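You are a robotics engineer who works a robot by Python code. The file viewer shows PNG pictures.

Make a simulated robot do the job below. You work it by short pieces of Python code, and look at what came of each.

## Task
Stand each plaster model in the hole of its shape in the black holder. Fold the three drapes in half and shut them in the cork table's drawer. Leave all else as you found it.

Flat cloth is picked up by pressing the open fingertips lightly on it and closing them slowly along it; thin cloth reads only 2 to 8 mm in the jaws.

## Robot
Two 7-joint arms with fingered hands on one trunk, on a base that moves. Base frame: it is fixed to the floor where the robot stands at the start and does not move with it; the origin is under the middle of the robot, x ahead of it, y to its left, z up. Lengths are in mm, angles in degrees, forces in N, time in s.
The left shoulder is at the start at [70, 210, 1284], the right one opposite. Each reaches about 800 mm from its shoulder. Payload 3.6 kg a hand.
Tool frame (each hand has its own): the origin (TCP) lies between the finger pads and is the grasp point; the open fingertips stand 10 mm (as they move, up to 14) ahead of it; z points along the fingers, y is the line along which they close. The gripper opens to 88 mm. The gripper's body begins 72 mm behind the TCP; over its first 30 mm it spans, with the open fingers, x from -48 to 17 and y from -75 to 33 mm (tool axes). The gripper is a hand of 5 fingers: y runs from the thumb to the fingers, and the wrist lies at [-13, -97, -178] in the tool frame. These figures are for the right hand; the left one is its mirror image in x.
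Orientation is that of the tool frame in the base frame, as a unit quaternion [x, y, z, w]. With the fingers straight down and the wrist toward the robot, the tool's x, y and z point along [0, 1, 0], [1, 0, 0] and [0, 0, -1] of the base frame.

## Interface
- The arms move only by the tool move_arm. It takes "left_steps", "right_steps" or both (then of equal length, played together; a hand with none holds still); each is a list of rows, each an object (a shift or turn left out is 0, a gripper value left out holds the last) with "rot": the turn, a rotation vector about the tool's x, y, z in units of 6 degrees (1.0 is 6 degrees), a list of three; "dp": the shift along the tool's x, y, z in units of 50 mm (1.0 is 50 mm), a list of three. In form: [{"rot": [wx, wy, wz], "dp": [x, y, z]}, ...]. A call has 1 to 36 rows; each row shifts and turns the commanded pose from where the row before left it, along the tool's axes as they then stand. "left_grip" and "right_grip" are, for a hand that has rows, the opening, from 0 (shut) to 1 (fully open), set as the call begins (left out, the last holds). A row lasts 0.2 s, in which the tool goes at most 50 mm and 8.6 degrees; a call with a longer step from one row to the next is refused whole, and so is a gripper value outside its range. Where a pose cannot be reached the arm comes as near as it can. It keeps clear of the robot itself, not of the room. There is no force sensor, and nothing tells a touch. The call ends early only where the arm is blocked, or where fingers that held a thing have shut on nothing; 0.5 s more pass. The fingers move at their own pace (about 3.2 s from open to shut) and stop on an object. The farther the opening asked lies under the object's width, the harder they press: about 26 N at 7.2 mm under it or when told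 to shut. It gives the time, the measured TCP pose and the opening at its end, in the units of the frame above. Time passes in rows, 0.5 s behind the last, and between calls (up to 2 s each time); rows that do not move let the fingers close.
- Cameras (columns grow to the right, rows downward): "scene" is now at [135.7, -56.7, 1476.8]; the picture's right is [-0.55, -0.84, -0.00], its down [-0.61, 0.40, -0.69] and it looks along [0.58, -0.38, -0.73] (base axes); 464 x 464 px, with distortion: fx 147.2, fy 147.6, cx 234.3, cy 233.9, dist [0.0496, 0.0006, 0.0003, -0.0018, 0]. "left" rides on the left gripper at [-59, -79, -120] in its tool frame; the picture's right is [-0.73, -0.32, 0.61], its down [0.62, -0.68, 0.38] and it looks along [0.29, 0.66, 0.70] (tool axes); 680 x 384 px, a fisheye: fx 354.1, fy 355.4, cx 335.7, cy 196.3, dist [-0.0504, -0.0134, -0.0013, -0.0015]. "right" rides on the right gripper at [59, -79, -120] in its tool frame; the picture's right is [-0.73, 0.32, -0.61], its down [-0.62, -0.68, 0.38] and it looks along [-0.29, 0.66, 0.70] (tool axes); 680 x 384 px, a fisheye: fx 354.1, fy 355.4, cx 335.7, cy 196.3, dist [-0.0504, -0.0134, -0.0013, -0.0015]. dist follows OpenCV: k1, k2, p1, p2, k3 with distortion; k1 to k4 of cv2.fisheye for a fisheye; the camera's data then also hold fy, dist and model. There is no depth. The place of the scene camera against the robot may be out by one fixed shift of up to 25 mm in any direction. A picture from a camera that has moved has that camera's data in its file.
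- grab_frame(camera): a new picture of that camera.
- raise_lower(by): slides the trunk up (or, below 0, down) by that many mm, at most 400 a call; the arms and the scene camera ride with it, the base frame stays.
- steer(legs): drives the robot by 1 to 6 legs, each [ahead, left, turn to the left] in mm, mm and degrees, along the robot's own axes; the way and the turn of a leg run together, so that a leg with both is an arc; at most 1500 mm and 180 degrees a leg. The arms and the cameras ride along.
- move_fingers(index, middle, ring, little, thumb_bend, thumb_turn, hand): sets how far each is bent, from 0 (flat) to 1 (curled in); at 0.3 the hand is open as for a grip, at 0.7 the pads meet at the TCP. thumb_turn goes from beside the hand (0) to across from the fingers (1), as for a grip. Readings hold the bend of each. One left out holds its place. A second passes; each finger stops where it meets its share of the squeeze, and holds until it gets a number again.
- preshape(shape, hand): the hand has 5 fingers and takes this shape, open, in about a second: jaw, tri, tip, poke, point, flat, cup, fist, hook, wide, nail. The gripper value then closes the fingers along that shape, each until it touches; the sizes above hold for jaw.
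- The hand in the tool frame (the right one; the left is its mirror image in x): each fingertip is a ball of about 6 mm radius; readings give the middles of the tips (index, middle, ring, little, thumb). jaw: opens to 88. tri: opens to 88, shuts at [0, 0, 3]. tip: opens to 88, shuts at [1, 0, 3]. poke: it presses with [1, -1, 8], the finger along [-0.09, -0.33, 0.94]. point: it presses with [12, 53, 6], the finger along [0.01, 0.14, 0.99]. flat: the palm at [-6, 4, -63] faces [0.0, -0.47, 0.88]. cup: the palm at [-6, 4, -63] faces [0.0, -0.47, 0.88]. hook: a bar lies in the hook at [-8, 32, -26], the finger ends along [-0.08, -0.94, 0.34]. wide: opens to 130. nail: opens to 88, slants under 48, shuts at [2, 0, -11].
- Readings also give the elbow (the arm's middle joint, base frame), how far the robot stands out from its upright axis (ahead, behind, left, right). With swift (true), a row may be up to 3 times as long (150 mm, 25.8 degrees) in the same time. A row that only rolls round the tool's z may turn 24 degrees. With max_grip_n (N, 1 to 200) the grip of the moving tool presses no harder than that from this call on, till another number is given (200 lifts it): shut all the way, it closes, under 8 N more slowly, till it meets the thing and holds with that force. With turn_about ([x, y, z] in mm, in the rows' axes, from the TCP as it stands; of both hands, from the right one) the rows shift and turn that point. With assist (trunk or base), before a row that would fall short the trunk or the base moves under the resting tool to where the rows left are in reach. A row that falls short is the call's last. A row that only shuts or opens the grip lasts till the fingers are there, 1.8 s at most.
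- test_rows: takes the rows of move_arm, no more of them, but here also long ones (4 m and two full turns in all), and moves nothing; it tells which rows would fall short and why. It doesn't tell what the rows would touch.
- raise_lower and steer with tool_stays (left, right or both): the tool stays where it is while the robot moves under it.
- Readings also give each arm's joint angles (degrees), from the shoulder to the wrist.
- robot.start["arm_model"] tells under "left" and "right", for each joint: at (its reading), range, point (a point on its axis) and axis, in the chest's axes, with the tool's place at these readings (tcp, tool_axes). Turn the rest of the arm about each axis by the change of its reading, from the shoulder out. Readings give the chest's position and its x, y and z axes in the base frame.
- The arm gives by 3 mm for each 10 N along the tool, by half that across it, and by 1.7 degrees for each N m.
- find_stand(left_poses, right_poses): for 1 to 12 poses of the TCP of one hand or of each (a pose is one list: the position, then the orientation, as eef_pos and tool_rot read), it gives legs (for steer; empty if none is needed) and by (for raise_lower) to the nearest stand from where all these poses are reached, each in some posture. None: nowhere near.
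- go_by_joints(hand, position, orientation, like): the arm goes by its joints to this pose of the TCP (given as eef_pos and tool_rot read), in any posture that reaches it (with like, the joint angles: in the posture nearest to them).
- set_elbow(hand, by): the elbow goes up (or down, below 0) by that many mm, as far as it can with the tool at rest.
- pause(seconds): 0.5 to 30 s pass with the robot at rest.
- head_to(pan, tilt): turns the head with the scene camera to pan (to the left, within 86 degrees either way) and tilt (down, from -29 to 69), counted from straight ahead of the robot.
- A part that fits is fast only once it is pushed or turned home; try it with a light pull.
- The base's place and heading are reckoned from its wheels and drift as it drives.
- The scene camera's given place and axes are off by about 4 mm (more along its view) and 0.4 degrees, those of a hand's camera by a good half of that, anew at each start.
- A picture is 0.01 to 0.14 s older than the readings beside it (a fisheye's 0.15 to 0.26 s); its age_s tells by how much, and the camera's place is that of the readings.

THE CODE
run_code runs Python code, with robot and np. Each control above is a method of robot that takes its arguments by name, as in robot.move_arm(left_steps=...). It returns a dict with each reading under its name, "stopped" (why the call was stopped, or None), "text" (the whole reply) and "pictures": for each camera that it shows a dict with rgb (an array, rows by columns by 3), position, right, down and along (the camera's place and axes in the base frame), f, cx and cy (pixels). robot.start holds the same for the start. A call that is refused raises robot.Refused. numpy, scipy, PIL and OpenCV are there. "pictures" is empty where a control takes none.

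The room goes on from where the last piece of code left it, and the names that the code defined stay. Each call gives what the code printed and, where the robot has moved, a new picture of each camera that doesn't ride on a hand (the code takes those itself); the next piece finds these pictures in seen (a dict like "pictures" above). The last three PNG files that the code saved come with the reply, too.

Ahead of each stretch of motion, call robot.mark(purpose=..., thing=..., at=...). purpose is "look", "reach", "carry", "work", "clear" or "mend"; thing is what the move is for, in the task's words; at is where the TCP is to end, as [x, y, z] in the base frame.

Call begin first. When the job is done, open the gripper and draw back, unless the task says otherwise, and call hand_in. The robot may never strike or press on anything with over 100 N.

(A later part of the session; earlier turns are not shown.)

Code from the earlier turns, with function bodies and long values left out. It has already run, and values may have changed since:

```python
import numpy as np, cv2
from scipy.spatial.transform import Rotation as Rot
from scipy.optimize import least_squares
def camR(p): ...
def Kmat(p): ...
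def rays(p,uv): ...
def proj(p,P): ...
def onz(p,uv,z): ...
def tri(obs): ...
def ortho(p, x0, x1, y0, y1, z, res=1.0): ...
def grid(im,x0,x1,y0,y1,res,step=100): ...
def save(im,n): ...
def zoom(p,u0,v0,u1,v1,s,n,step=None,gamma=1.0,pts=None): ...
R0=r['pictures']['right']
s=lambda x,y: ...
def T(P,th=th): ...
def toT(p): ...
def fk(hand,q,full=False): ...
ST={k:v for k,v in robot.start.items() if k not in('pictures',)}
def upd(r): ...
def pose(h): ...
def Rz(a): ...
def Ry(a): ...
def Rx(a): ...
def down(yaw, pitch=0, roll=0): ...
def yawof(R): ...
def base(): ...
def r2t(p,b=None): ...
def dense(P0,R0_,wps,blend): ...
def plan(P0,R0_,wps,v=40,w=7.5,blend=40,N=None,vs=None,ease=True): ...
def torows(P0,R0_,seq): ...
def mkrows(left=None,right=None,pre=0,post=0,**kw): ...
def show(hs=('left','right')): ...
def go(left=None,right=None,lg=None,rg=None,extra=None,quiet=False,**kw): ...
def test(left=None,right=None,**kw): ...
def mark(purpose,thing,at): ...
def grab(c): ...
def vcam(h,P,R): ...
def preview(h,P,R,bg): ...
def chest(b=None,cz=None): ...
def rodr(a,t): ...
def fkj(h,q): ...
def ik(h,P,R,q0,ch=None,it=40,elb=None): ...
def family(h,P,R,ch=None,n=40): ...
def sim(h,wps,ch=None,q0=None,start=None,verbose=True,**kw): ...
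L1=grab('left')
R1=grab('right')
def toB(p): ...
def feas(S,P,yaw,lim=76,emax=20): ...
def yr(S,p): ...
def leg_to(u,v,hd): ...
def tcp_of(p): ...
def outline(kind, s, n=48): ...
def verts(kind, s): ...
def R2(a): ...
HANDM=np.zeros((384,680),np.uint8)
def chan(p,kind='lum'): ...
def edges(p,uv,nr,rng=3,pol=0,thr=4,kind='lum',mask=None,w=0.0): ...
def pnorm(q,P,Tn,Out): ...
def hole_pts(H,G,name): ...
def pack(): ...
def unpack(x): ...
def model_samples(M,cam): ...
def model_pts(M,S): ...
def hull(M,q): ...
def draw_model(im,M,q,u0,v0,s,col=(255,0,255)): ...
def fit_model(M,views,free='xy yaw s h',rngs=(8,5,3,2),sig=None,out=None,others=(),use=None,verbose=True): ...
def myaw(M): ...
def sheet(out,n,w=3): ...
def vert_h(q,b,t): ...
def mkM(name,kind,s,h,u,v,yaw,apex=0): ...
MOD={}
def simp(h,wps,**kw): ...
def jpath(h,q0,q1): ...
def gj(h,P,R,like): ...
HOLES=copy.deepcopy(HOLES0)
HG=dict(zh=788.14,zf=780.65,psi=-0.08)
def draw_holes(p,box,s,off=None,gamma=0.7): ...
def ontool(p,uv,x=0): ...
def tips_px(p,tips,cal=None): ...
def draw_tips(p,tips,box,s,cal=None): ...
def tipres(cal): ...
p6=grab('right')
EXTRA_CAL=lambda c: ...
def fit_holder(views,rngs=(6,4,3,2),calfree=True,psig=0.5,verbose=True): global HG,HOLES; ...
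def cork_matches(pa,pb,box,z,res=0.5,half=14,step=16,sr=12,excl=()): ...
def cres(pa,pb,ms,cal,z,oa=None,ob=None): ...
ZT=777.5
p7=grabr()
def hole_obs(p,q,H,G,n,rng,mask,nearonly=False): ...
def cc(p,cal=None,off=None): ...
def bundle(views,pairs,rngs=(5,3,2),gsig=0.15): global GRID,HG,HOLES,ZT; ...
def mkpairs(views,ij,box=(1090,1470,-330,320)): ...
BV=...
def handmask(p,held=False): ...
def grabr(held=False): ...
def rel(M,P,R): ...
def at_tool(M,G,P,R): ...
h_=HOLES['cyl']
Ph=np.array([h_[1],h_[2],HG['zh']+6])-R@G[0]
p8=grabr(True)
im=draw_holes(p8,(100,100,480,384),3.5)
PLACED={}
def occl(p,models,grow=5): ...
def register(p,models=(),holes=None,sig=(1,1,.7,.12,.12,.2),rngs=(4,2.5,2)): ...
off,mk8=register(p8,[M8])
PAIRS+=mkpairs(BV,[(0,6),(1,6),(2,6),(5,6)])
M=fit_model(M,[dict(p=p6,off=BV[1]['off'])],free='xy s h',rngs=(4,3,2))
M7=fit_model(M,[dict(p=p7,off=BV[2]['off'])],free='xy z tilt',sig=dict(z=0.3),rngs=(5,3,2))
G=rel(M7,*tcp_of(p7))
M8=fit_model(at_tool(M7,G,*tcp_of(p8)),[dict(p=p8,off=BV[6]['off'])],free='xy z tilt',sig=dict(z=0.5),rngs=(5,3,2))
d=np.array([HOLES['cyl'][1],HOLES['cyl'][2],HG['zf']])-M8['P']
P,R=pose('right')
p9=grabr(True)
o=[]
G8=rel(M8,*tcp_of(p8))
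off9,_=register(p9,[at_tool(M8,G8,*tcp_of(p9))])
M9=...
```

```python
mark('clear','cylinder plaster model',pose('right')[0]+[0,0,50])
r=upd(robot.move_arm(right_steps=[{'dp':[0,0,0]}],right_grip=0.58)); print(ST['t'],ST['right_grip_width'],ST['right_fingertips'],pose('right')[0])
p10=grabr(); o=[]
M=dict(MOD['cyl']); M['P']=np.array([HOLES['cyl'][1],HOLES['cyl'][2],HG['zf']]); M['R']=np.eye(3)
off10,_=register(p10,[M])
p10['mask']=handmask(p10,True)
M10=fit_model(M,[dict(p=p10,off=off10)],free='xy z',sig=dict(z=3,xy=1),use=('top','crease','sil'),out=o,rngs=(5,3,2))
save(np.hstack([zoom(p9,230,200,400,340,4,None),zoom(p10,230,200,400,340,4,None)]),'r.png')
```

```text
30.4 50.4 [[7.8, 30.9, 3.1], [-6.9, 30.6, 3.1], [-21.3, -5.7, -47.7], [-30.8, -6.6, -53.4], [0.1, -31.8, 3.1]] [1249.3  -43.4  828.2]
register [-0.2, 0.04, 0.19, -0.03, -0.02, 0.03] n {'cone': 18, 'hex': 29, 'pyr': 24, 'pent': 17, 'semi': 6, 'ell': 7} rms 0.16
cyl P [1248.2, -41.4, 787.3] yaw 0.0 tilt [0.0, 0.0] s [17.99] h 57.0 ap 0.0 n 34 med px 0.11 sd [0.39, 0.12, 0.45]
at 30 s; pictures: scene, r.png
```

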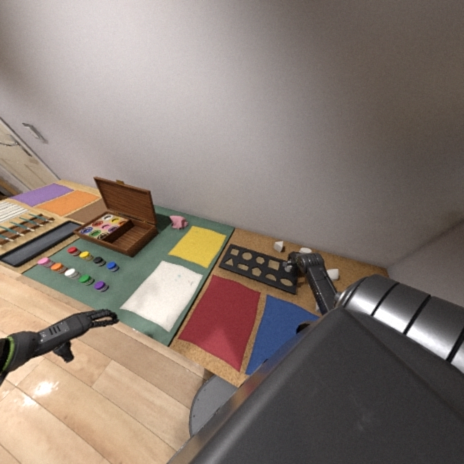

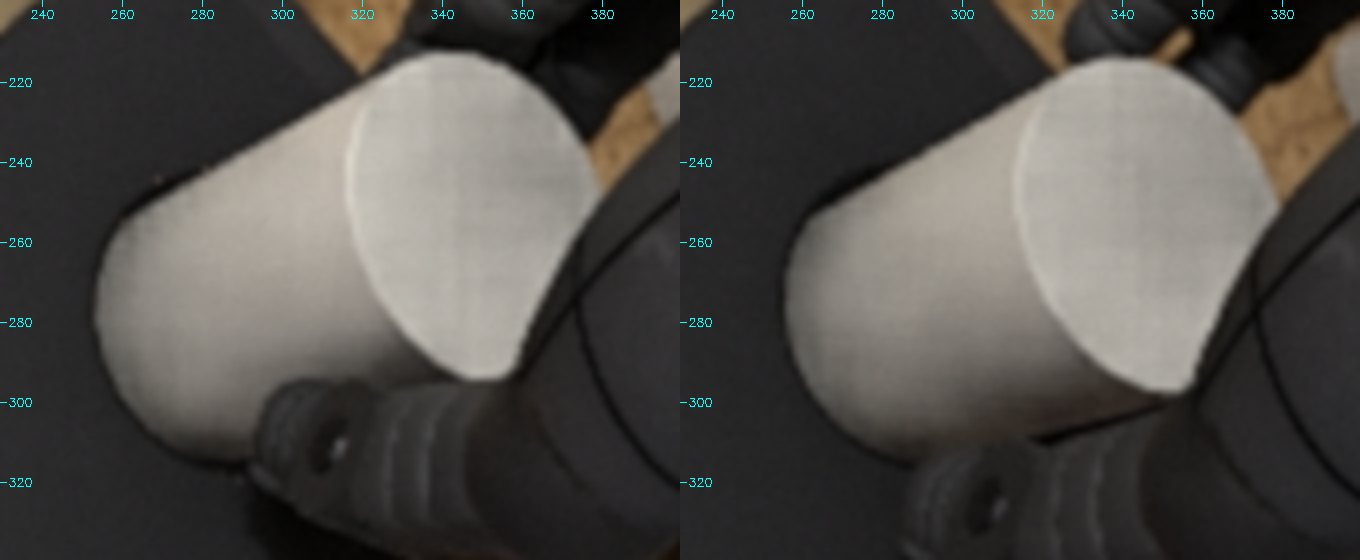

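```python
PLACED['cyl']=M10
M=dict(MOD['tri']); M['P']=M['P'].copy(); M['P'][2]=ZT
MOD['tri']=M=fit_model(M,[BV[0],BV[1],BV[2]],free='xy yaw s h',rngs=(4,3,2))
P,R=pose('right')
for dy,hy in((120,120),(0,0)):
    yw=myaw(M)+dy; Rg=down(yw); Pg=M['P']+[0,0,M['h']-15]+Rg@np.array([0,4,0]); Hh=np.array([*HOLES['tri'][1:3],835])
    W=[(P+[0,0,42],R,10),([Pg[0],Pg[1],865],Rg,15),(Pg,Rg,0),([Pg[0],Pg[1],860],Rg,15),(Hh+[0,0,25],down(hy),15),(Hh,down(hy))]
    simp('right',W); test(right=W,v=50,w=8.5)
```

```text
tri P [1370.3, 29.5, 778.8] yaw -26.5 tilt [0.0, 0.0] s [13.99] h 49.3 ap 0.0 n 213 med px 0.11 sd [0.09, 0.05, 0.12, 0.03, 0.13]
   [1249.  -43.  870.] yaw   12 err 0.0 q [-23.  15.  37. 115.  14. -68.  19.] elb [ 899. -208. 1006.] margin j6 13
   [1370.   34.  865.] yaw   93 err 0.1 q [ 18.  50.   6.  47.  81. -73. -82.] elb [1114. -142. 1106.] margin j6 8
   [1370.   34.  813.] yaw   93 err 0.1 q [ 28.  45.   2.  26.  80. -70. -96.] elb [1123.  -99. 1109.] margin j6 10
   [1370.   34.  860.] yaw   93 err 0.1 q [ 18.  49.   5.  46.  82. -73. -83.] elb [1114. -139. 1106.] margin j6 8
   [1173.  253.  860.] yaw  120 err 0.1 q [ 21.  33. -15.  76.  68. -74. -64.] elb [1071.  -69. 1051.] margin j6 7
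   [1173.  253.  835.] yaw  120 err 0.0 q [ 21.  31. -15.  72.  68. -72. -68.] elb [1066.  -63. 1047.] margin j6 9
rows 20
every row is in reach
right fingertips at the last pose, as now bent (base frame): [[1175.0, -134.0, 833.0], [1190.0, -132.0, 833.0], [1210.0, -166.0, 883.0], [1220.0, -165.0, 889.0], [1194.0, -195.0, 833.0]]
   [1249.  -43.  870.] yaw   12 err 0.0 q [-23.  15.  37. 115.  14. -68.  19.] elb [ 899. -208. 1006.] margin j6 13
   [1374.   28.  865.] yaw  -27 err 0.0 q [ 16.  16.  30.  80. -22. -77.  50.] elb [1013.  -52. 1012.] margin j6 4
   [1374.   28.  813.] yaw  -27 err 0.0 q [ 16.  16.  29.  70. -24. -68.  55.] elb [1011.  -51. 1012.] margin j6 8
   [1374.   28.  860.] yaw  -27 err 0.0 q [ 16.  16.  30.  79. -22. -76.  50.] elb [1012.  -52. 1012.] margin j6 5
   [1173.  253.  860.] yaw    0 err 0.0 q [ 12.  -7.   4.  93. -36. -80.  49.] elb [895.  15. 992.] margin j6 0
   [1173.  253.  835.] yaw    0 err 0.0 q [ 11.  -6.   4.  89. -36. -76.  52.] elb [895.  11. 991.] margin j6 5
rows 15
every row is in reach
right fingertips at the last pose, as now bent (base frame): [[1220.0, -167.0, 833.0], [1215.0, -181.0, 833.0], [1176.0, -181.0, 883.0], [1171.0, -191.0, 889.0], [1158.0, -153.0, 833.0]]
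at 30 s; pictures: scene
```

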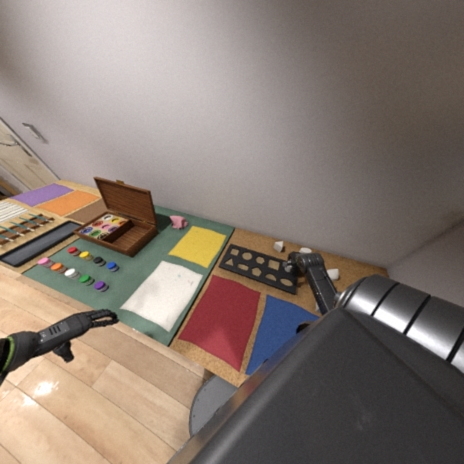

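```python
def grip(h,g,n=None):
    a={h+'_steps':[{'dp':[0,0,0]}],h+'_grip':float(g)}
    if n: a['max_grip_n']=n
    r=upd(robot.move_arm(**a))
    if r['stopped']: print('STOPPED',r['stopped'])
    print(h,'width',ST[h+'_grip_width'],'tips',[ST[h+'_fingertips'][i] for i in(0,1,4)],'t',ST['t']); return r
def pview(p,M,n='r.png',box=(150,130,450,384),s=3.5,off=None):
    im=draw_holes(p,box,s,off=off,gamma=0.8); 
    if M is not None: draw_model(im,M,cc(p,off=off),box[0],box[1],s,(0,255,0))
    save(im,n)
yw=myaw(M); Rg=down(yw); Pg=M['P']+[0,0,M['h']-15]+Rg@np.array([-0.3,4,0])
mark('reach','triangular plaster model',Pg)
go(right=[(P+[0,0,42],R,10),([Pg[0],Pg[1],858],Rg,12),(Pg,Rg)],vs=[30,40,18],rg=0.66)
grip('right',0,10)
p11=grabr(True); o=[]
Mg=fit_model(M,[p11],free='xy z tilt yaw',sig=dict(z=0.3),out=o,rngs=(8,5,3,2)); G=rel(Mg,*tcp_of(p11)); print(G[0])
pview(p11,Mg); show(['right'])
```

```text
right err [-0.8  0.6 -0.2] ang 0.19 grip 58.2 t 32.9
right width 27.0 tips [[8.2, 18.1, 3.1], [-7.3, 17.4, 3.3], [-0.6, -23.2, 3.2]] t 35.2
tri P [1370.3, 29.0, 778.9] yaw -27.6 tilt [0.2, 0.2] s [13.99] h 49.3 ap 0.0 n 41 med px 0.16 sd [0.19, 0.41, 0.34, 0.42, 0.25, 0.39]
[-0.8 -3.8 33.4]
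right [1372.9   28.   812.4] yaw -26.4 z [0.0, 0.003, -1.0] grip 27.0 elbow [1004.9  -41.8 1007. ] q [16.1, 13.4, 33.0, 71.8, -25.9, -67.7, 51.5]
t 35.2 base [660.8 -17.9  55.3] chest z 1283.7 out [500.0, 270.0, 540.0, 610.0]
at 35 s; pictures: scene, r.png
```

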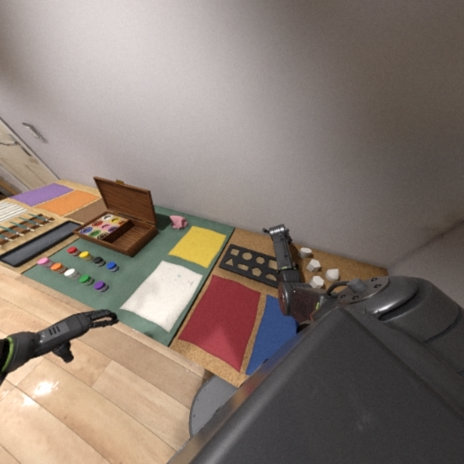

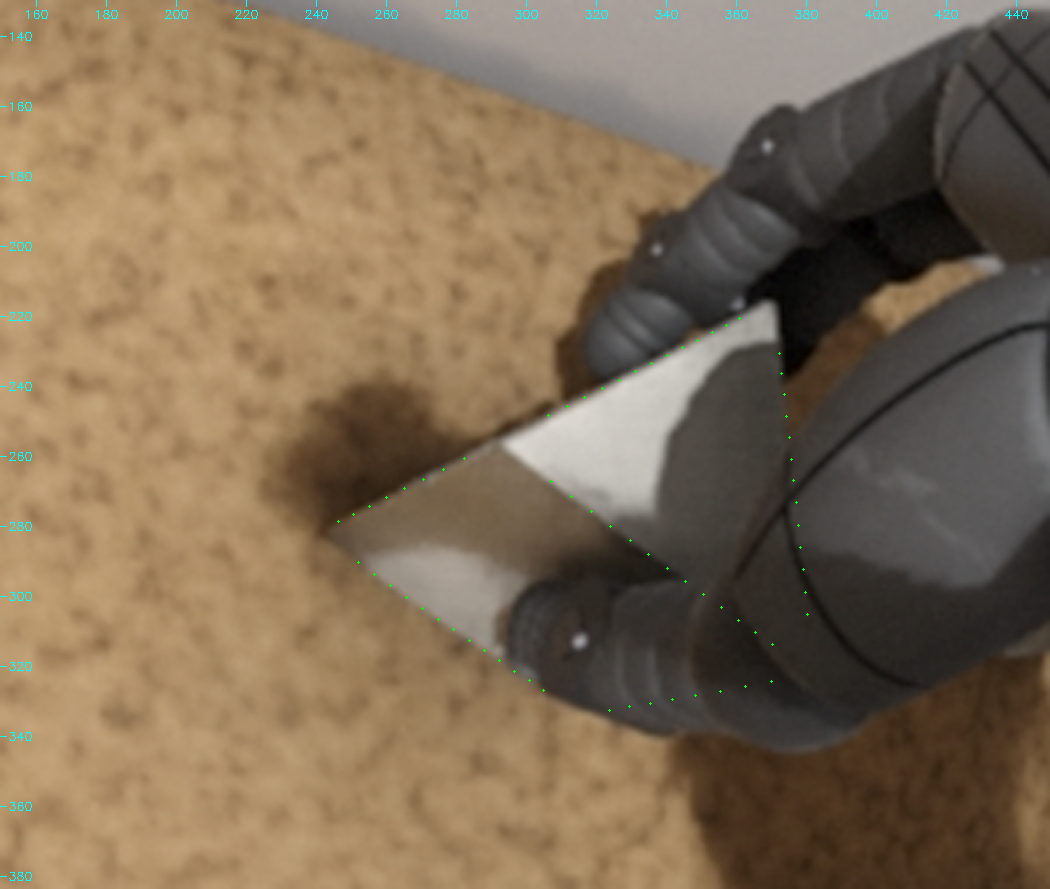

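```python
def hole_pose(name,k_yaw,dz=0):
    h_=HOLES[name]; return np.array([h_[1],h_[2],HG['zh']+dz]),Rz(HG['psi']+k_yaw)
def carry(name,Mg,G,k_yaw,zc,thing,via=(),hov=7,dry=False,upright=False):
    Po,Ro=hole_pose(name,k_yaw,hov); Rt=Ro@G[1].T
    if not upright: Rt=down(yawof(Rt))
    Pt=Po-Rt@G[0]; P,R=pose('right'); zt=zc+G[0][2]
    W=[([P[0],P[1],zt],R,min(20,(zt-P[2])*0.4))]+list(via)+[([Pt[0],Pt[1],zt],Rt,min(15,(zt-Pt[2])*0.5)),(Pt,Rt)]
    if dry: simp('right',W); test(right=W); return
    mark('carry',thing,Pt-[0,0,hov+7])
    go(right=W,vs=[22]+[38]*(len(via)+1)+[14],post=3)
def measure(name,Mg,G,k_yaw,free='xy z tilt yaw',others=(),zs=0.5):
    p=grabr(True); M=at_tool(Mg,G,*tcp_of(p)); off,mk=register(p,[M]+list(others)); o=[]
    M['P']=M['P']+off[:3]
    M=fit_model(M,[dict(p=p,off=off)],free=free,sig=dict(z=zs,tilt=3),out=o,rngs=(7,4,3,2))
    Po,Ro=hole_pose(name,k_yaw); d=np.array([Po[0],Po[1],HG['zf']])-M['P']; E=Rot.from_matrix(Ro@M['R'].T).as_rotvec(degrees=True)
    if M['kind']=='circ': E[2]=0
    print('to go',np.round(d,2).tolist(),'turn',np.round(E,2).tolist())
    im=draw_holes(p,(170,170,430,384),4.2,off=off,gamma=0.7); draw_model(im,M,cc(p,off=off),170,170,4.2,(0,255,0)); save(im,'r.png')
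    return dict(name=name,p=p,off=off,M=M,d=d,E=E,mask=mk)
carry('tri',Mg,G,0,818,'triangular plaster model')
ms=measure('tri',Mg,G,0); show(['right'])
```

```text
right err [ 1.2 -0.1  0.6] ang 0.31 grip 26.4 t 38.9
register [-0.29, -0.94, -1.0, 0.03, 0.03, -0.07] n {'cube': 27, 'hex': 17, 'pyr': 7, 'tri': 11, 'pent': 13} rms 0.19
tri P [1177.3, 249.8, 793.6] yaw -0.0 tilt [1.4, 0.5] s [13.99] h 49.3 ap 0.0 n 45 med px 0.21 sd [0.3, 0.41, 0.51, 0.46, 0.21, 0.33]
to go [-4.56, 3.03, -5.93] turn [0.51, -1.4, 0.47]
right [1177.7  253.7  835.8] yaw 1.9 z [-0.004, -0.002, -1.0] grip 26.4 elbow [916.9  -4.7 988. ] q [10.7, -1.3, -0.3, 90.3, -30.8, -78.6, 53.8]
t 38.9 base [660.8 -17.9  55.3] chest z 1283.9 out [550.0, 270.0, 540.0, 320.0]
at 39 s; pictures: scene, r.png
```

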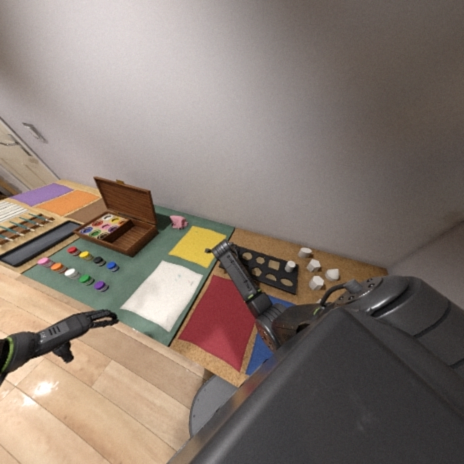

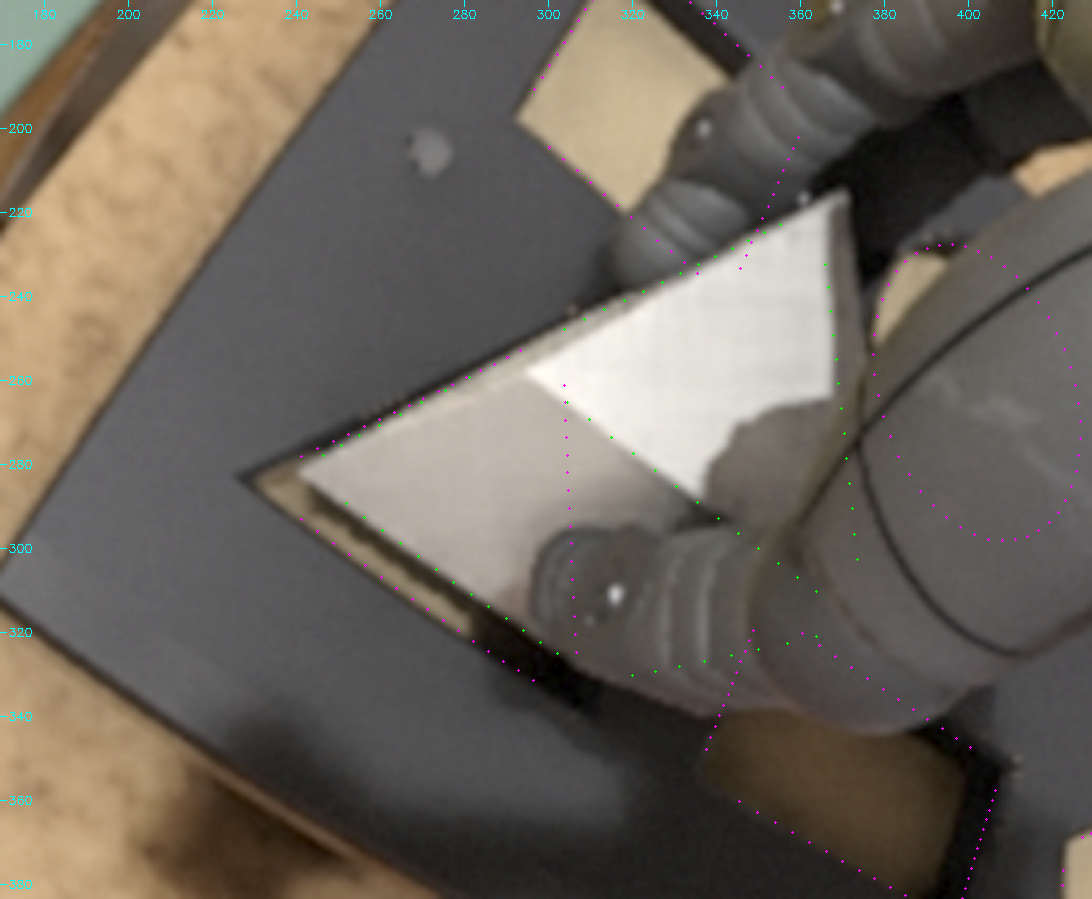

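```python
def fit_model(M,views,free='xy yaw s h',rngs=(8,5,3,2),sig=None,out=None,others=(),use=None,verbose=True,piv=None):
    M0=dict(M); ns=len(M['s']); sg=dict(xy=20,z=20,yaw=30,tilt=10,s=5,h=20,apex=20); sg.update(sig or {})
    fr=free.split(); sv=np.array([sg[k] if k in fr else 0 for k in['xy','xy','z','tilt','tilt','yaw']+['s']*ns+['h','apex']],float)
    if M['kind']=='circ': sv[5]=0
    if M['kind']=='semi': sv[7]=0
    if not M.get('apex',0): sv[-1]=0
    act=np.where(sv>0)[0]; piv=M0['P'] if piv is None else piv
    def mk(y):
        x=np.zeros(len(sv)); x[act]=y; m=dict(M0); E=Rot.from_rotvec(np.radians([x[3],x[4],0])).as_matrix()@Rz(x[5]); m['P']=piv+E@(M0['P']-piv)+x[:3]; m['R']=E@M0['R']
        m['s']=list(np.array(M0['s'])+x[6:6+ns]); m['h']=M0['h']+x[-2]; m['apex']=M0.get('apex',0)+x[-1]; return m
    y=np.zeros(len(act)); views=[v if 'p' in v else dict(p=v) for v in views]; qs=[cc(v['p'],off=v.get('off')) for v in views]
    for rng in rngs:
        m=mk(y); obs=[]
        for V,q in zip(views,qs):
            mask=V.get('mmask',V['p'].get('mask',HANDM)).copy()
            for o in others:
                if np.linalg.norm((o['P']-q['position'])[:2])<np.linalg.norm((m['P']-q['position'])[:2]):
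                    t=np.zeros_like(mask); cv2.fillConvexPoly(t,hull(o,q).astype(np.int32),1); mask|=cv2.dilate(t,np.ones((5,5),np.uint8))
            S=model_samples(m,q['position'])
            if use: S=[a for a in S if a[6] in use]
            X=model_pts(m,S)
            a,nr=pnorm(q,X,np.array([a[3] for a in S],float)@m['R'].T,np.array([a[4] for a in S],float)@m['R'].T)
            pol=np.array([0 if a_[6]=='crease' else a_[5] for a_ in S])
            mm,ok=edges(V['p'],a,nr,rng,pol,3,'blue',mask,w=0.7)
            ok&=mask[np.clip(a[:,1].astype(int),0,383),np.clip(a[:,0].astype(int),0,679)]==0
            obs.append(([a_ for a_,o in zip(S,ok) if o],mm[ok],nr[ok]))
        c=max(0.5,rng/4)
        def raw(y):
            m=mk(y); return np.concatenate([((proj(q,model_pts(m,S))-mm)*nr).sum(1) for q,(S,mm,nr) in zip(qs,obs) if len(S)])
        def res(y):
            r=raw(y); return np.r_[np.sign(r)*c*np.sqrt(np.log1p((r/c)**2))/max(0.7,c),y/sv[act]]
        so=least_squares(res,y,max_nfev=30); y=so.x
    m=mk(y); r=raw(y); sd=np.sqrt(np.diag(np.linalg.inv(so.jac.T@so.jac)))
    if verbose: print(m.get('name'),'P',np.round(m['P'],1).tolist(),'yaw %.1f'%myaw(m),'tilt',np.round(np.degrees(m['R'][:2,2]),1).tolist(),'s',np.round(m['s'],2).tolist(),'h %.1f ap %.1f'%(m['h'],m['apex']),'n',len(r),'med px %.2f'%np.median(np.abs(r)),'bad',int((np.abs(r)>0.8).sum()),'sd',np.round(sd,2).tolist())
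    if out is not None:
        for V,q,(S,mm,nr) in zip(views,qs,obs):
            hh=hull(m,q).reshape(-1,2); c=(hh.min(0)+hh.max(0))/2; r=int(min(190,max(45,(hh.max(0)-hh.min(0)).max()/2+14))); u0=int(np.clip(c[0]-r,0,680-2*r)); v0=int(np.clip(c[1]-r,0,max(384-2*r,0))); sc=480/(2*r)
            im=zoom(V['p'],u0,v0,u0+2*r,min(v0+2*r,384),sc,None,gamma=0.8); draw_model(im,m,q,u0,v0,sc)
            for a in mm: cv2.circle(im,(int((a[0]-u0+.5)*sc),int((a[1]-v0+.5)*sc)),1,(0,200,0),-1)
            o=np.zeros((480,480,3),np.uint8); o[:min(480,im.shape[0]),:min(480,im.shape[1])]=im[:480,:480]; out.append(o)
    return m
def measure(name,Mg,G,k_yaw,free='xy z tilt yaw',others=(),zs=0.3,p=None,rngs=(4,3,2,1.5)):
    p=grabr(True) if p is None else p
    M=at_tool(Mg,G,*tcp_of(p)); off,mk=register(p,[M]+list(others)); o=[]
    M['P']=M['P']+off[:3]; M0=M
    M=fit_model(M,[dict(p=p,off=off)],free=free,sig=dict(z=zs,tilt=1.5,xy=1.0,yaw=3),out=o,rngs=rngs,piv=tcp_of(p)[0])
    Po,Ro=hole_pose(name,k_yaw); d=np.array([Po[0],Po[1],HG['zf']])-M['P']; E=Rot.from_matrix(Ro@M['R'].T).as_rotvec(degrees=True)
    if M['kind']=='circ': E[2]=0
    print('slip',np.round(M['P']-M0['P'],2).tolist(),'to go',np.round(d,2).tolist(),'turn',np.round(E,2).tolist())
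    im=draw_holes(p,(200,190,420,380),4.2,off=off,gamma=0.7); draw_model(im,M,cc(p,off=off),200,190,4.2,(0,255,0)); o2=np.zeros((im.shape[0],480,3),np.uint8); o2[:480]=o[0]; save(np.hstack([im,o2]),'r.png')
    return dict(name=name,p=p,off=off,M=M,d=d,E=E,mask=mk,k_yaw=k_yaw)
Mg=fit_model(MOD['tri'],[p11],free='xy z tilt yaw',sig=dict(z=0.2,tilt=0.3,xy=2,yaw=3),rngs=(5,3,2)); G=rel(Mg,*tcp_of(p11))
ms=measure('tri',Mg,G,0,p=ms['p'])
```

```text
tri P [1370.4, 29.1, 778.8] yaw -27.3 tilt [0.1, 0.0] s [13.99] h 49.3 ap 0.0 n 41 med px 0.09 bad 1 sd [0.15, 0.25, 0.19, 0.23, 0.19, 0.28]
register [-0.29, -0.94, -1.0, 0.03, 0.03, -0.07] n {'cube': 27, 'hex': 17, 'pyr': 7, 'tri': 11, 'pent': 13} rms 0.19
tri P [1174.3, 251.0, 801.4] yaw 1.9 tilt [0.1, 1.1] s [13.99] h 49.3 ap 0.0 n 41 med px 0.14 bad 0 sd [0.18, 0.18, 0.26, 0.44, 0.21, 0.37]
slip [0.2, -0.96, 0.09] to go [-1.57, 1.87, -13.78] turn [1.08, -0.11, -1.41]
at 39 s; pictures: r.png
```

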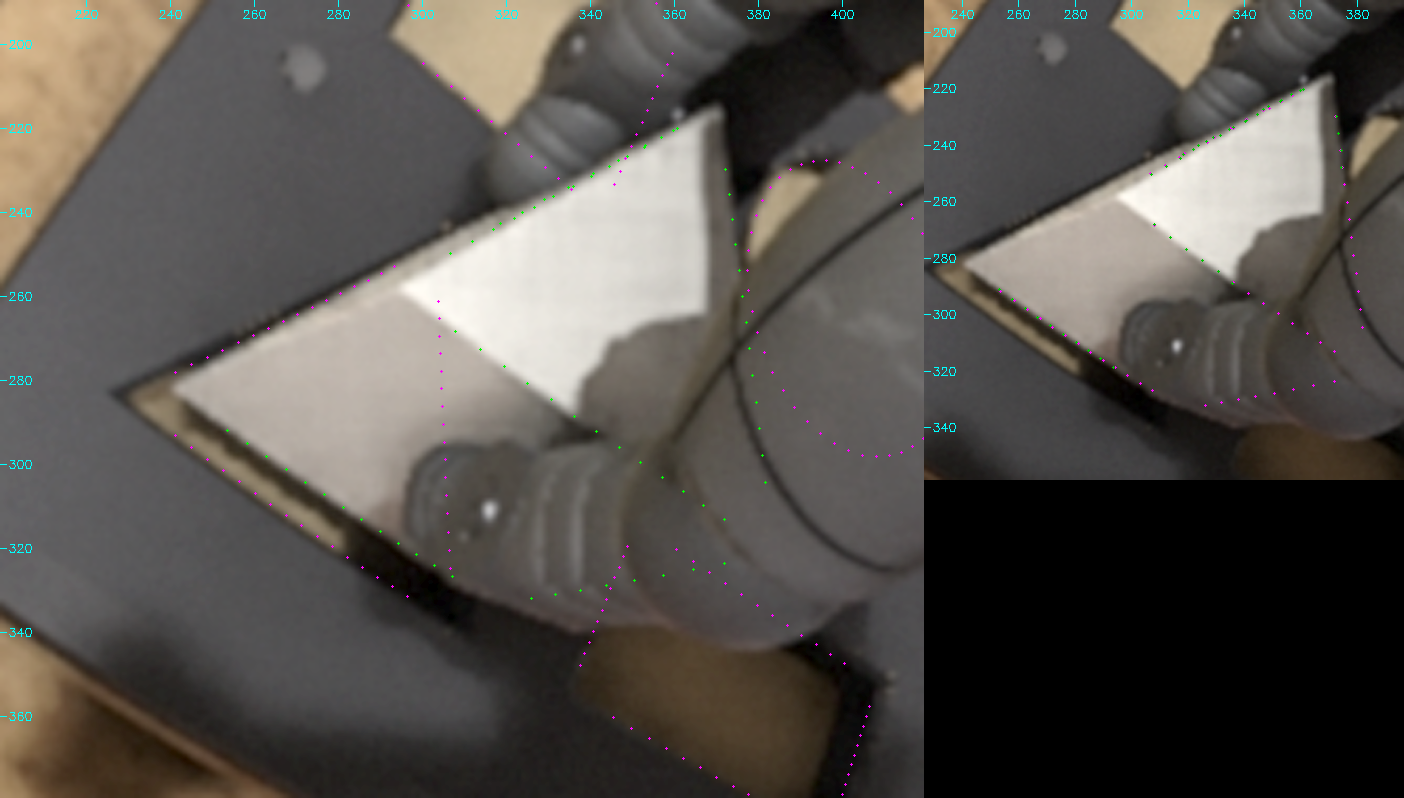

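```python
def wire(im,M,q,u0,v0,s,col):
    V=verts(M['kind'],M['s']); 
    for z in(0,M['h']):
        for a in proj(q,np.c_[V,0*V[:,0]+z]@M['R'].T+M['P']): cv2.drawMarker(im,(int((a[0]-u0+.5)*s),int((a[1]-v0+.5)*s)),col,cv2.MARKER_CROSS,9,1)
p=ms['p']; box=(225,205,385,320); s=9
im=zoom(p,*box,s,None,step=10); M0=at_tool(Mg,G,*tcp_of(p))
wire(im,M0,cc(p),box[0],box[1],s,(255,0,0)); wire(im,ms['M'],cc(p,off=ms['off']),box[0],box[1],s,(0,255,0)); save(im,'a.png')
```

```text
at 39 s; pictures: a.png
```

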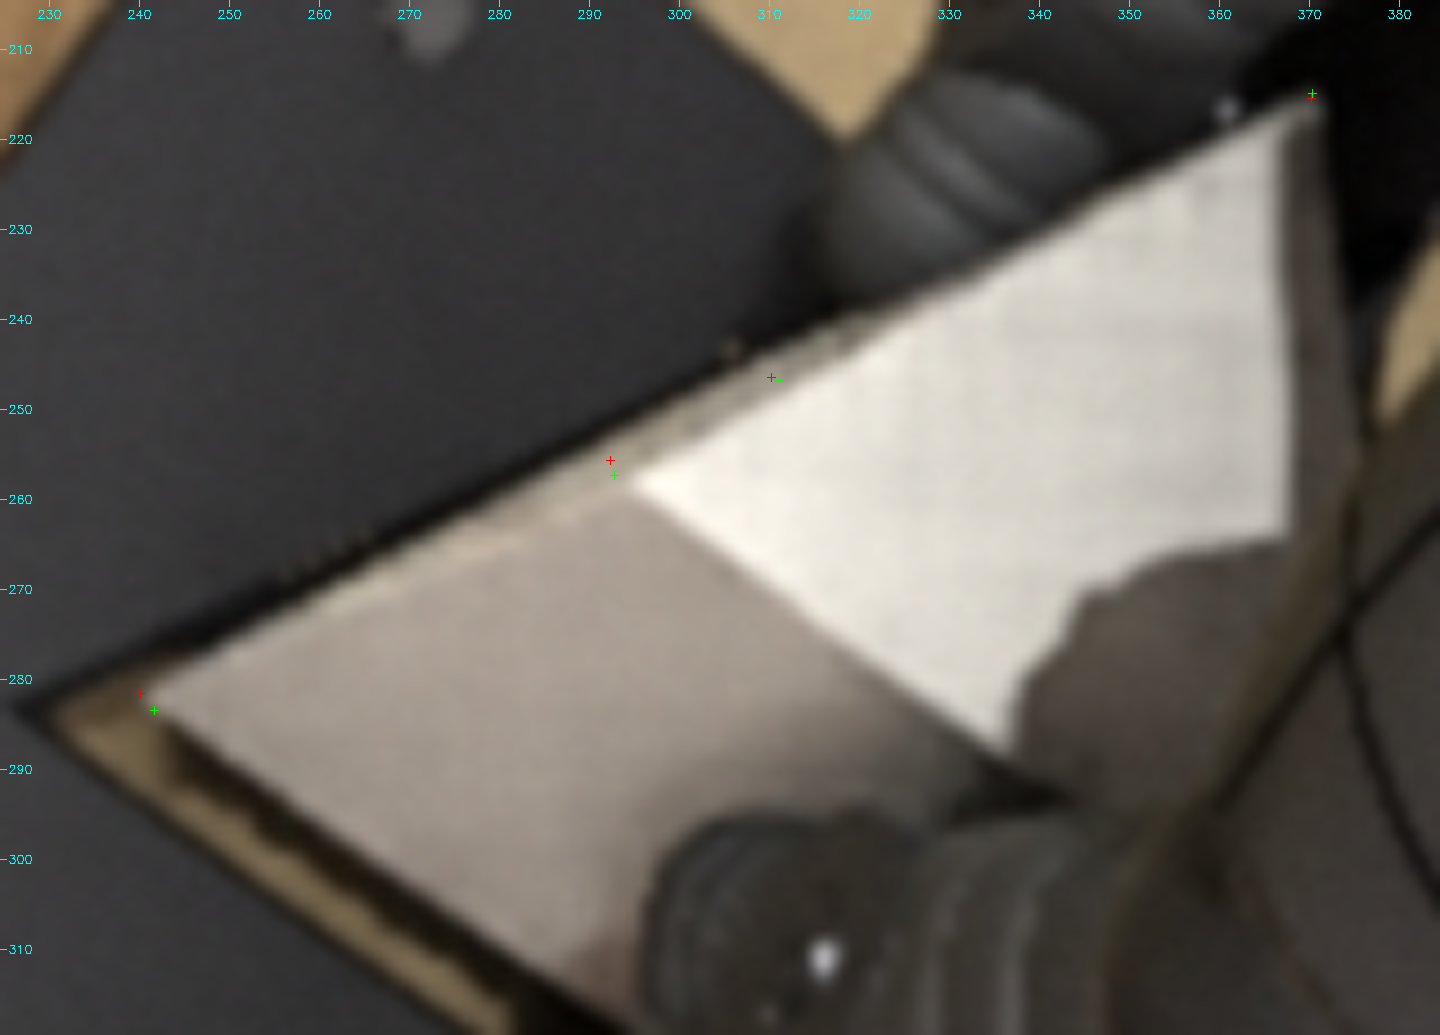

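```python
def fit_pts(M0,q,pts,lines=(),piv=None,sig=(1,1,.3,1.5,1.5,3)):
    V=verts(M0['kind'],M0['s']); piv=M0['P'] if piv is None else piv
    def mk(x):
        m=dict(M0); E=Rot.from_rotvec(np.radians([x[3],x[4],0])).as_matrix()@Rz(x[5]); m['P']=piv+E@(M0['P']-piv)+x[:3]; m['R']=E@M0['R']; return m
    X=lambda m,i,t:m['P']+m['R']@np.array([*V[i],t*m['h']])
    def res(x):
        m=mk(x); r=[(proj(q,X(m,i,t))[0]-uv)/sg for i,t,uv,sg in pts]
        for (a,b),uv in lines:
            A,B=X(m,*a)-q['position'],X(m,*b)-q['position']; n=np.cross(A,B); n/=np.linalg.norm(n); r.append(rays(q,uv)@n*354/0.4)
        return np.concatenate(r+[x/np.array(sig)])
    so=least_squares(res,np.zeros(6)); m=mk(so.x); print('P',np.round(m['P'],2).tolist(),'yaw %.1f'%myaw(m),'tilt',np.round(np.degrees(m['R'][:2,2]),1),'res',np.round(so.fun,1)); return m
q=cc(p,off=ms['off']); M0=at_tool(Mg,G,*tcp_of(p)); M0['P']=M0['P']+ms['off'][:3]
M1=fit_pts(M0,q,[(1,0,(240.5,281.7),.5),(1,1,(294.3,258.3),.5),(0,1,(370.7,215),.5)],[(((1,0),(2,0)),[(260,296.6),(280,309.8)]),(((1,1),(2,1)),[(320,277.2),(335,288)]),(((0,1),(2,1)),[(373.3,235),(375.3,252)]),(((1,0),(0,0)),[(270,264.6),(295,251.3)])],piv=tcp_of(p)[0])
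Po,Ro=hole_pose('tri',0); print(Po-M1['P'],Rot.from_matrix(Ro@M1['R'].T).as_rotvec(degrees=True))
```

```text
P [1174.23, 252.83, 801.58] yaw 2.5 tilt [-0.1 -1.4] res [-1.9 -0.3  0.9  0.1 -0.4 -0.1  1.5  0.8  0.  -0.3 -0.8 -0.6 -1.4 -0.8 -0.1 -0.   1.   1.1 -0.2  0.5]
[-1.5  0.  -6.8] [-1.4  0.1 -2.1]
at 39 s; pictures: none, as the robot has not moved
```

```python
def line_pts(p,a,b,n=12,rng=2,pol=0,kind='blue'):
    a=np.array(a,float);b=np.array(b,float); uv=a+(b-a)*np.linspace(0,1,n)[:,None]; d=(b-a)/np.linalg.norm(b-a); nr=np.tile([-d[1],d[0]],(n,1))
    m,ok=edges(p,uv,nr,rng,pol,3,kind); return m[ok]
e1=onz(q,line_pts(p,(246,285.5),(290,316)),801.5); e2=onz(q,line_pts(p,(247,277.5),(303,247),pol=1),801.5)
r1=onz(q,line_pts(p,(235,288.5),(277,319),pol=-1,kind='red'),HG['zh'])
for nm,e in(('front bottom',e1),('left bottom',e2),('front rim',r1)):
    c=e[:,:2].mean(0); U,S_,Vt=np.linalg.svd(e[:,:2]-c); d=Vt[0]; n=np.array([-d[1],d[0]]); n*=np.sign(n@(c-Po[:2]))
    print(nm,len(e),'normal %.1f'%np.degrees(np.arctan2(n[1],n[0])),'dist from hole centre %.2f'%(n@(c-Po[:2])),'mid',c,'rms %.2f'%(S_[1]/np.sqrt(len(e))))
print(onz(q,[(240.5,281.7)],801.5),Po[:2]+verts('tri',[14])@R2(.44).T)
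```

```text
front bottom 12 normal -178.2 dist from hole centre 12.53 mid [1160.   258.9] rms 0.03
left bottom 12 normal 62.2 dist from hole centre 14.56 mid [1180.4  265.2] rms 0.03
front rim 12 normal -179.7 dist from hole centre 14.98 mid [1157.7  261.4] rms 0.03
[[1159.7  275.8  801.5]] [[1200.7  253.1]
 [1158.5  277. ]
 [1158.9  228.5]]
at 39 s; pictures: none, as the robot has not moved
```

```python
_src=None
def model_samples(M,cam):
    k,s,h=M['kind'],M['s'],M['h']; R=M['R']; c=R.T@(cam-M['P']); out=[]
    P,N=outline(k,s,48); V=verts(k,s); ap=M.get('apex',0)
    facing=((c[:2]-P)*N).sum(1)/np.linalg.norm(c[:2]-P,axis=1)
    for j in range(len(P)):
        t=[-N[j,1],N[j,0],0]
        if not ap:
            if facing[j]<-0.08: out.append(('o',j,1.,t,[*N[j],0],-1,'top'))
            elif facing[j]>0.2: out.append(('o',j,1.,t,[0,0,-1],0,'crease'))
        elif facing[j]>0.25: out.append(('o',j,1.,t,[0,0,-1],0,'crease'))
        if facing[j]>0.0: out.append(('o',j,0.,t,[*N[j],0] if facing[j]>.3 else [N[j,0],N[j,1],-1],-1,'bot'))
    n=len(V); E=np.roll(V,-1,0)-V; FN=np.c_[E[:,1],-E[:,0]]; FN/=np.linalg.norm(FN,axis=1,keepdims=True)
    fv=((c[:2]-V)*FN).sum(1)/np.linalg.norm(c[:2]-V,axis=1); smooth=k in('circ','ell')
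    for i in range(n):
        a,b=fv[i-1]>0,fv[i]>0; o=FN[i-1]+FN[i]; sharp=FN[i-1]@FN[i]<0.8
        if a!=b:
            for f in np.linspace(.15,.85,8): out.append(('v',i,f,[0,0,1],[*(FN[i-1] if b else FN[i]),0] if False else [*(V[i]-V.mean(0)),0],-1,'sil'))
        elif a and b and sharp and min(fv[i-1],fv[i])>0.2:
            for f in np.linspace(.15,.85,8): out.append(('v',i,f,[0,0,1],[o[1],-o[0],0],0,'crease'))
    if ap:
        A=np.array([0,0,h+ap]); V3=np.c_[V,np.full(n,h)]; F3=np.cross(np.roll(V3,-1,0)-V3,A-V3); F3/=np.linalg.norm(F3,axis=1,keepdims=True); fv=((c-V3)*F3).sum(1); C3=np.array([0,0,h])
        for i in range(n):
            a,b=fv[i-1]>0,fv[i]>0; o=F3[i-1]+F3[i]
            if a!=b:
                for f in np.linspace(.1,.85,10): out.append(('a',i,f,A-V3[i],(A+V3[i])/2-C3,-1,'sil'))
            elif a and b and not smooth:
                for f in np.linspace(.1,.85,10): out.append(('a',i,f,A-V3[i],np.cross(o,A-V3[i]),0,'crease'))
    return out
def model_pts(M,S):
    P,_=outline(M['kind'],M['s'],48); V=verts(M['kind'],M['s']); h=M['h']; ap=M.get('apex',0)
    X=np.array([[*P[j],f*h] if t=='o' else [*V[j],f*h] if t=='v' else [*(V[j]*(1-f)),h+f*ap] for t,j,f,*_ in S])
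    return X@M['R'].T+M['P']
def insert(ms,d,E,gopen,thing):
    P,R=pose('right'); c=ms['M']['P']-ms['off'][:3]; Q=Rot.from_rotvec(E,degrees=True).as_matrix(); P2=c+Q@(P-c)+[d[0],d[1],0]; R2_=Q@R
    big=np.hypot(d[0],d[1])>1 or np.linalg.norm(E)>1
    seq=[(P2+[0,0,-1.5],R2_)]+([(P2+[0,0,-3],R2_)] if big else [])+[(P2+[0,0,z],R2_) for z in np.linspace(-3,d[2]-0.3,4)[1:]]
    r=upd(robot.move_arm(right_steps=torows(P,R,seq)+[{'dp':[0,0,0]}]*3))
    print('stopped',r['stopped'],'err',pose('right')[0]-seq[-1][0])
    p=grabr(True); G=rel(ms['M'],P+ms['off'][:3],R); M=at_tool(ms['M'],G,*tcp_of(p)); off,_=register(p,[M]); M['P']=M['P']+off[:3]
    M2=fit_model(M,[dict(p=p,off=off)],free='z',sig=dict(z=5),use=('top','crease','sil'),rngs=(8,5,3,2))
    ok=M2['P'][2]<HG['zf']+2.5
    ims=[zoom(ms['p'],210,190,400,360,3,None,gamma=.7),zoom(p,210,190,400,360,3,None,gamma=.7)]
    if ok:
        mark('clear',thing,pose('right')[0]+[0,0,45]); grip('right',gopen)
        p=grabr(True); Po,Ro=hole_pose(ms['name'],ms['k_yaw']); M=dict(M2); M['P']=np.array([Po[0],Po[1],HG['zf']]); M['R']=Ro; off,_=register(p,[M])
        M3=fit_model(M,[dict(p=p,off=off)],free='xy z yaw',sig=dict(z=3,xy=.7,yaw=2),use=('top','crease','sil'),rngs=(5,3,2)); PLACED[ms['name']]=M3
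        ims.append(zoom(p,210,190,400,360,3,None,gamma=.7))
    else: print('NOT SEATED')
    save(np.hstack(ims),'r.png'); return ok
ms['M']=M1
insert(ms,[-1.5,0.1,HG['zf']-801.5],[0,0,-1.7],0.58,'triangular plaster model')
```

```text
stopped None err [ 0.4 -0.1  0.1]
register [0.07, -1.25, -0.68, 0.04, -0.05, -0.06] n {'cube': 27, 'hex': 8, 'pent': 17} rms 0.27
tri P [1174.0, 252.5, 787.2] yaw 0.8 tilt [-0.2, -1.4] s [13.99] h 49.3 ap 0.0 n 20 med px 0.77 bad 10 sd [0.21]
right width 51.9 tips [[6.4, 31.4, 2.5], [-6.9, 30.9, 2.4], [-0.1, -33.7, 3.0]] t 42.5
register [0.03, -1.27, -0.6, 0.04, -0.06, -0.05] n {'cube': 25, 'hex': 8, 'rect': 5, 'pent': 17} rms 0.25
tri P [1173.0, 252.6, 788.0] yaw -0.3 tilt [0.0, 0.0] s [13.99] h 49.3 ap 0.0 n 23 med px 0.16 bad 0 sd [0.41, 0.48, 0.56, 0.62]
at 42 s; pictures: scene, r.png
```

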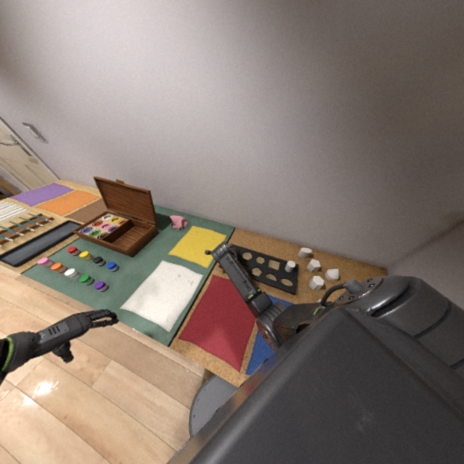

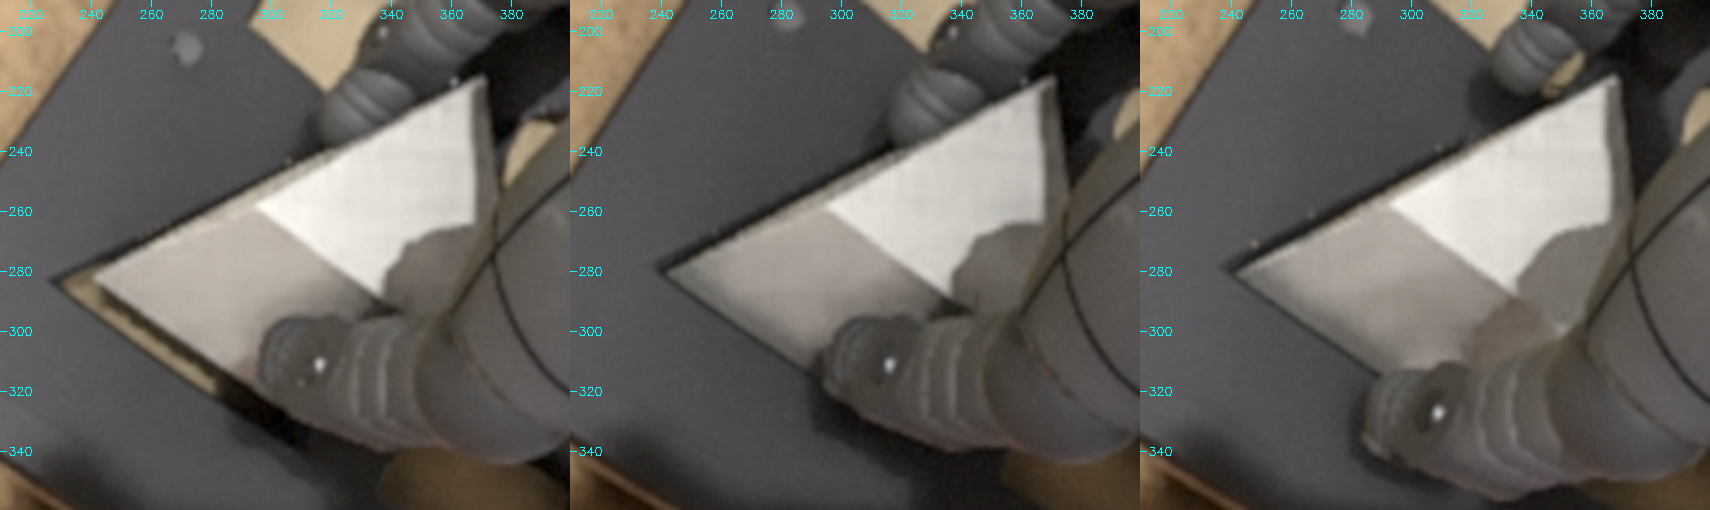

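```python
V2=BV[5]; o=[]
for n in('pent','hex'):
    M=dict(MOD[n]); M['P']=M['P']+[-4,1,0]; M['P'][2]=ZT; MOD[n]=fit_model(M,[V2],rngs=(6,4,2))
R0t=toT(R0); R0t['cam']='right'; L1['cam']='left'
a=zoom(R1,380,0,520,160,5.5,None,step=10); b=zoom(R0t,440,0,580,180,4.888,None,step=10)
for M in(MOD['pent'],MOD['hex'],MOD['cyl'],MOD['tri']): wire(a,M,cc(R1),380,0,5.5,(255,0,0)); wire(b,M,cc(R0t),440,0,4.888,(255,0,0))
save(np.hstack([a[:878],b[:878]]),'a.png')
sc=toT(seen['scene']); zoom(sc,270,230,370,330,9,'b.png',step=10)
zoom(L1,130,0,260,160,6,'c.png',step=10)
```

```text
pent P [1310.2, -152.3, 778.8] yaw 106.0 tilt [0.0, 0.0] s [21.15] h 47.4 ap 0.0 n 46 med px 0.06 bad 1 sd [0.38, 0.39, 0.88, 0.3, 0.46]
hex P [1214.8, -165.6, 778.8] yaw 22.9 tilt [0.0, 0.0] s [20.95] h 53.1 ap 0.0 n 53 med px 0.13 bad 3 sd [0.29, 0.27, 0.66, 0.23, 0.57]
at 42 s; pictures: a.png, b.png, c.png
```

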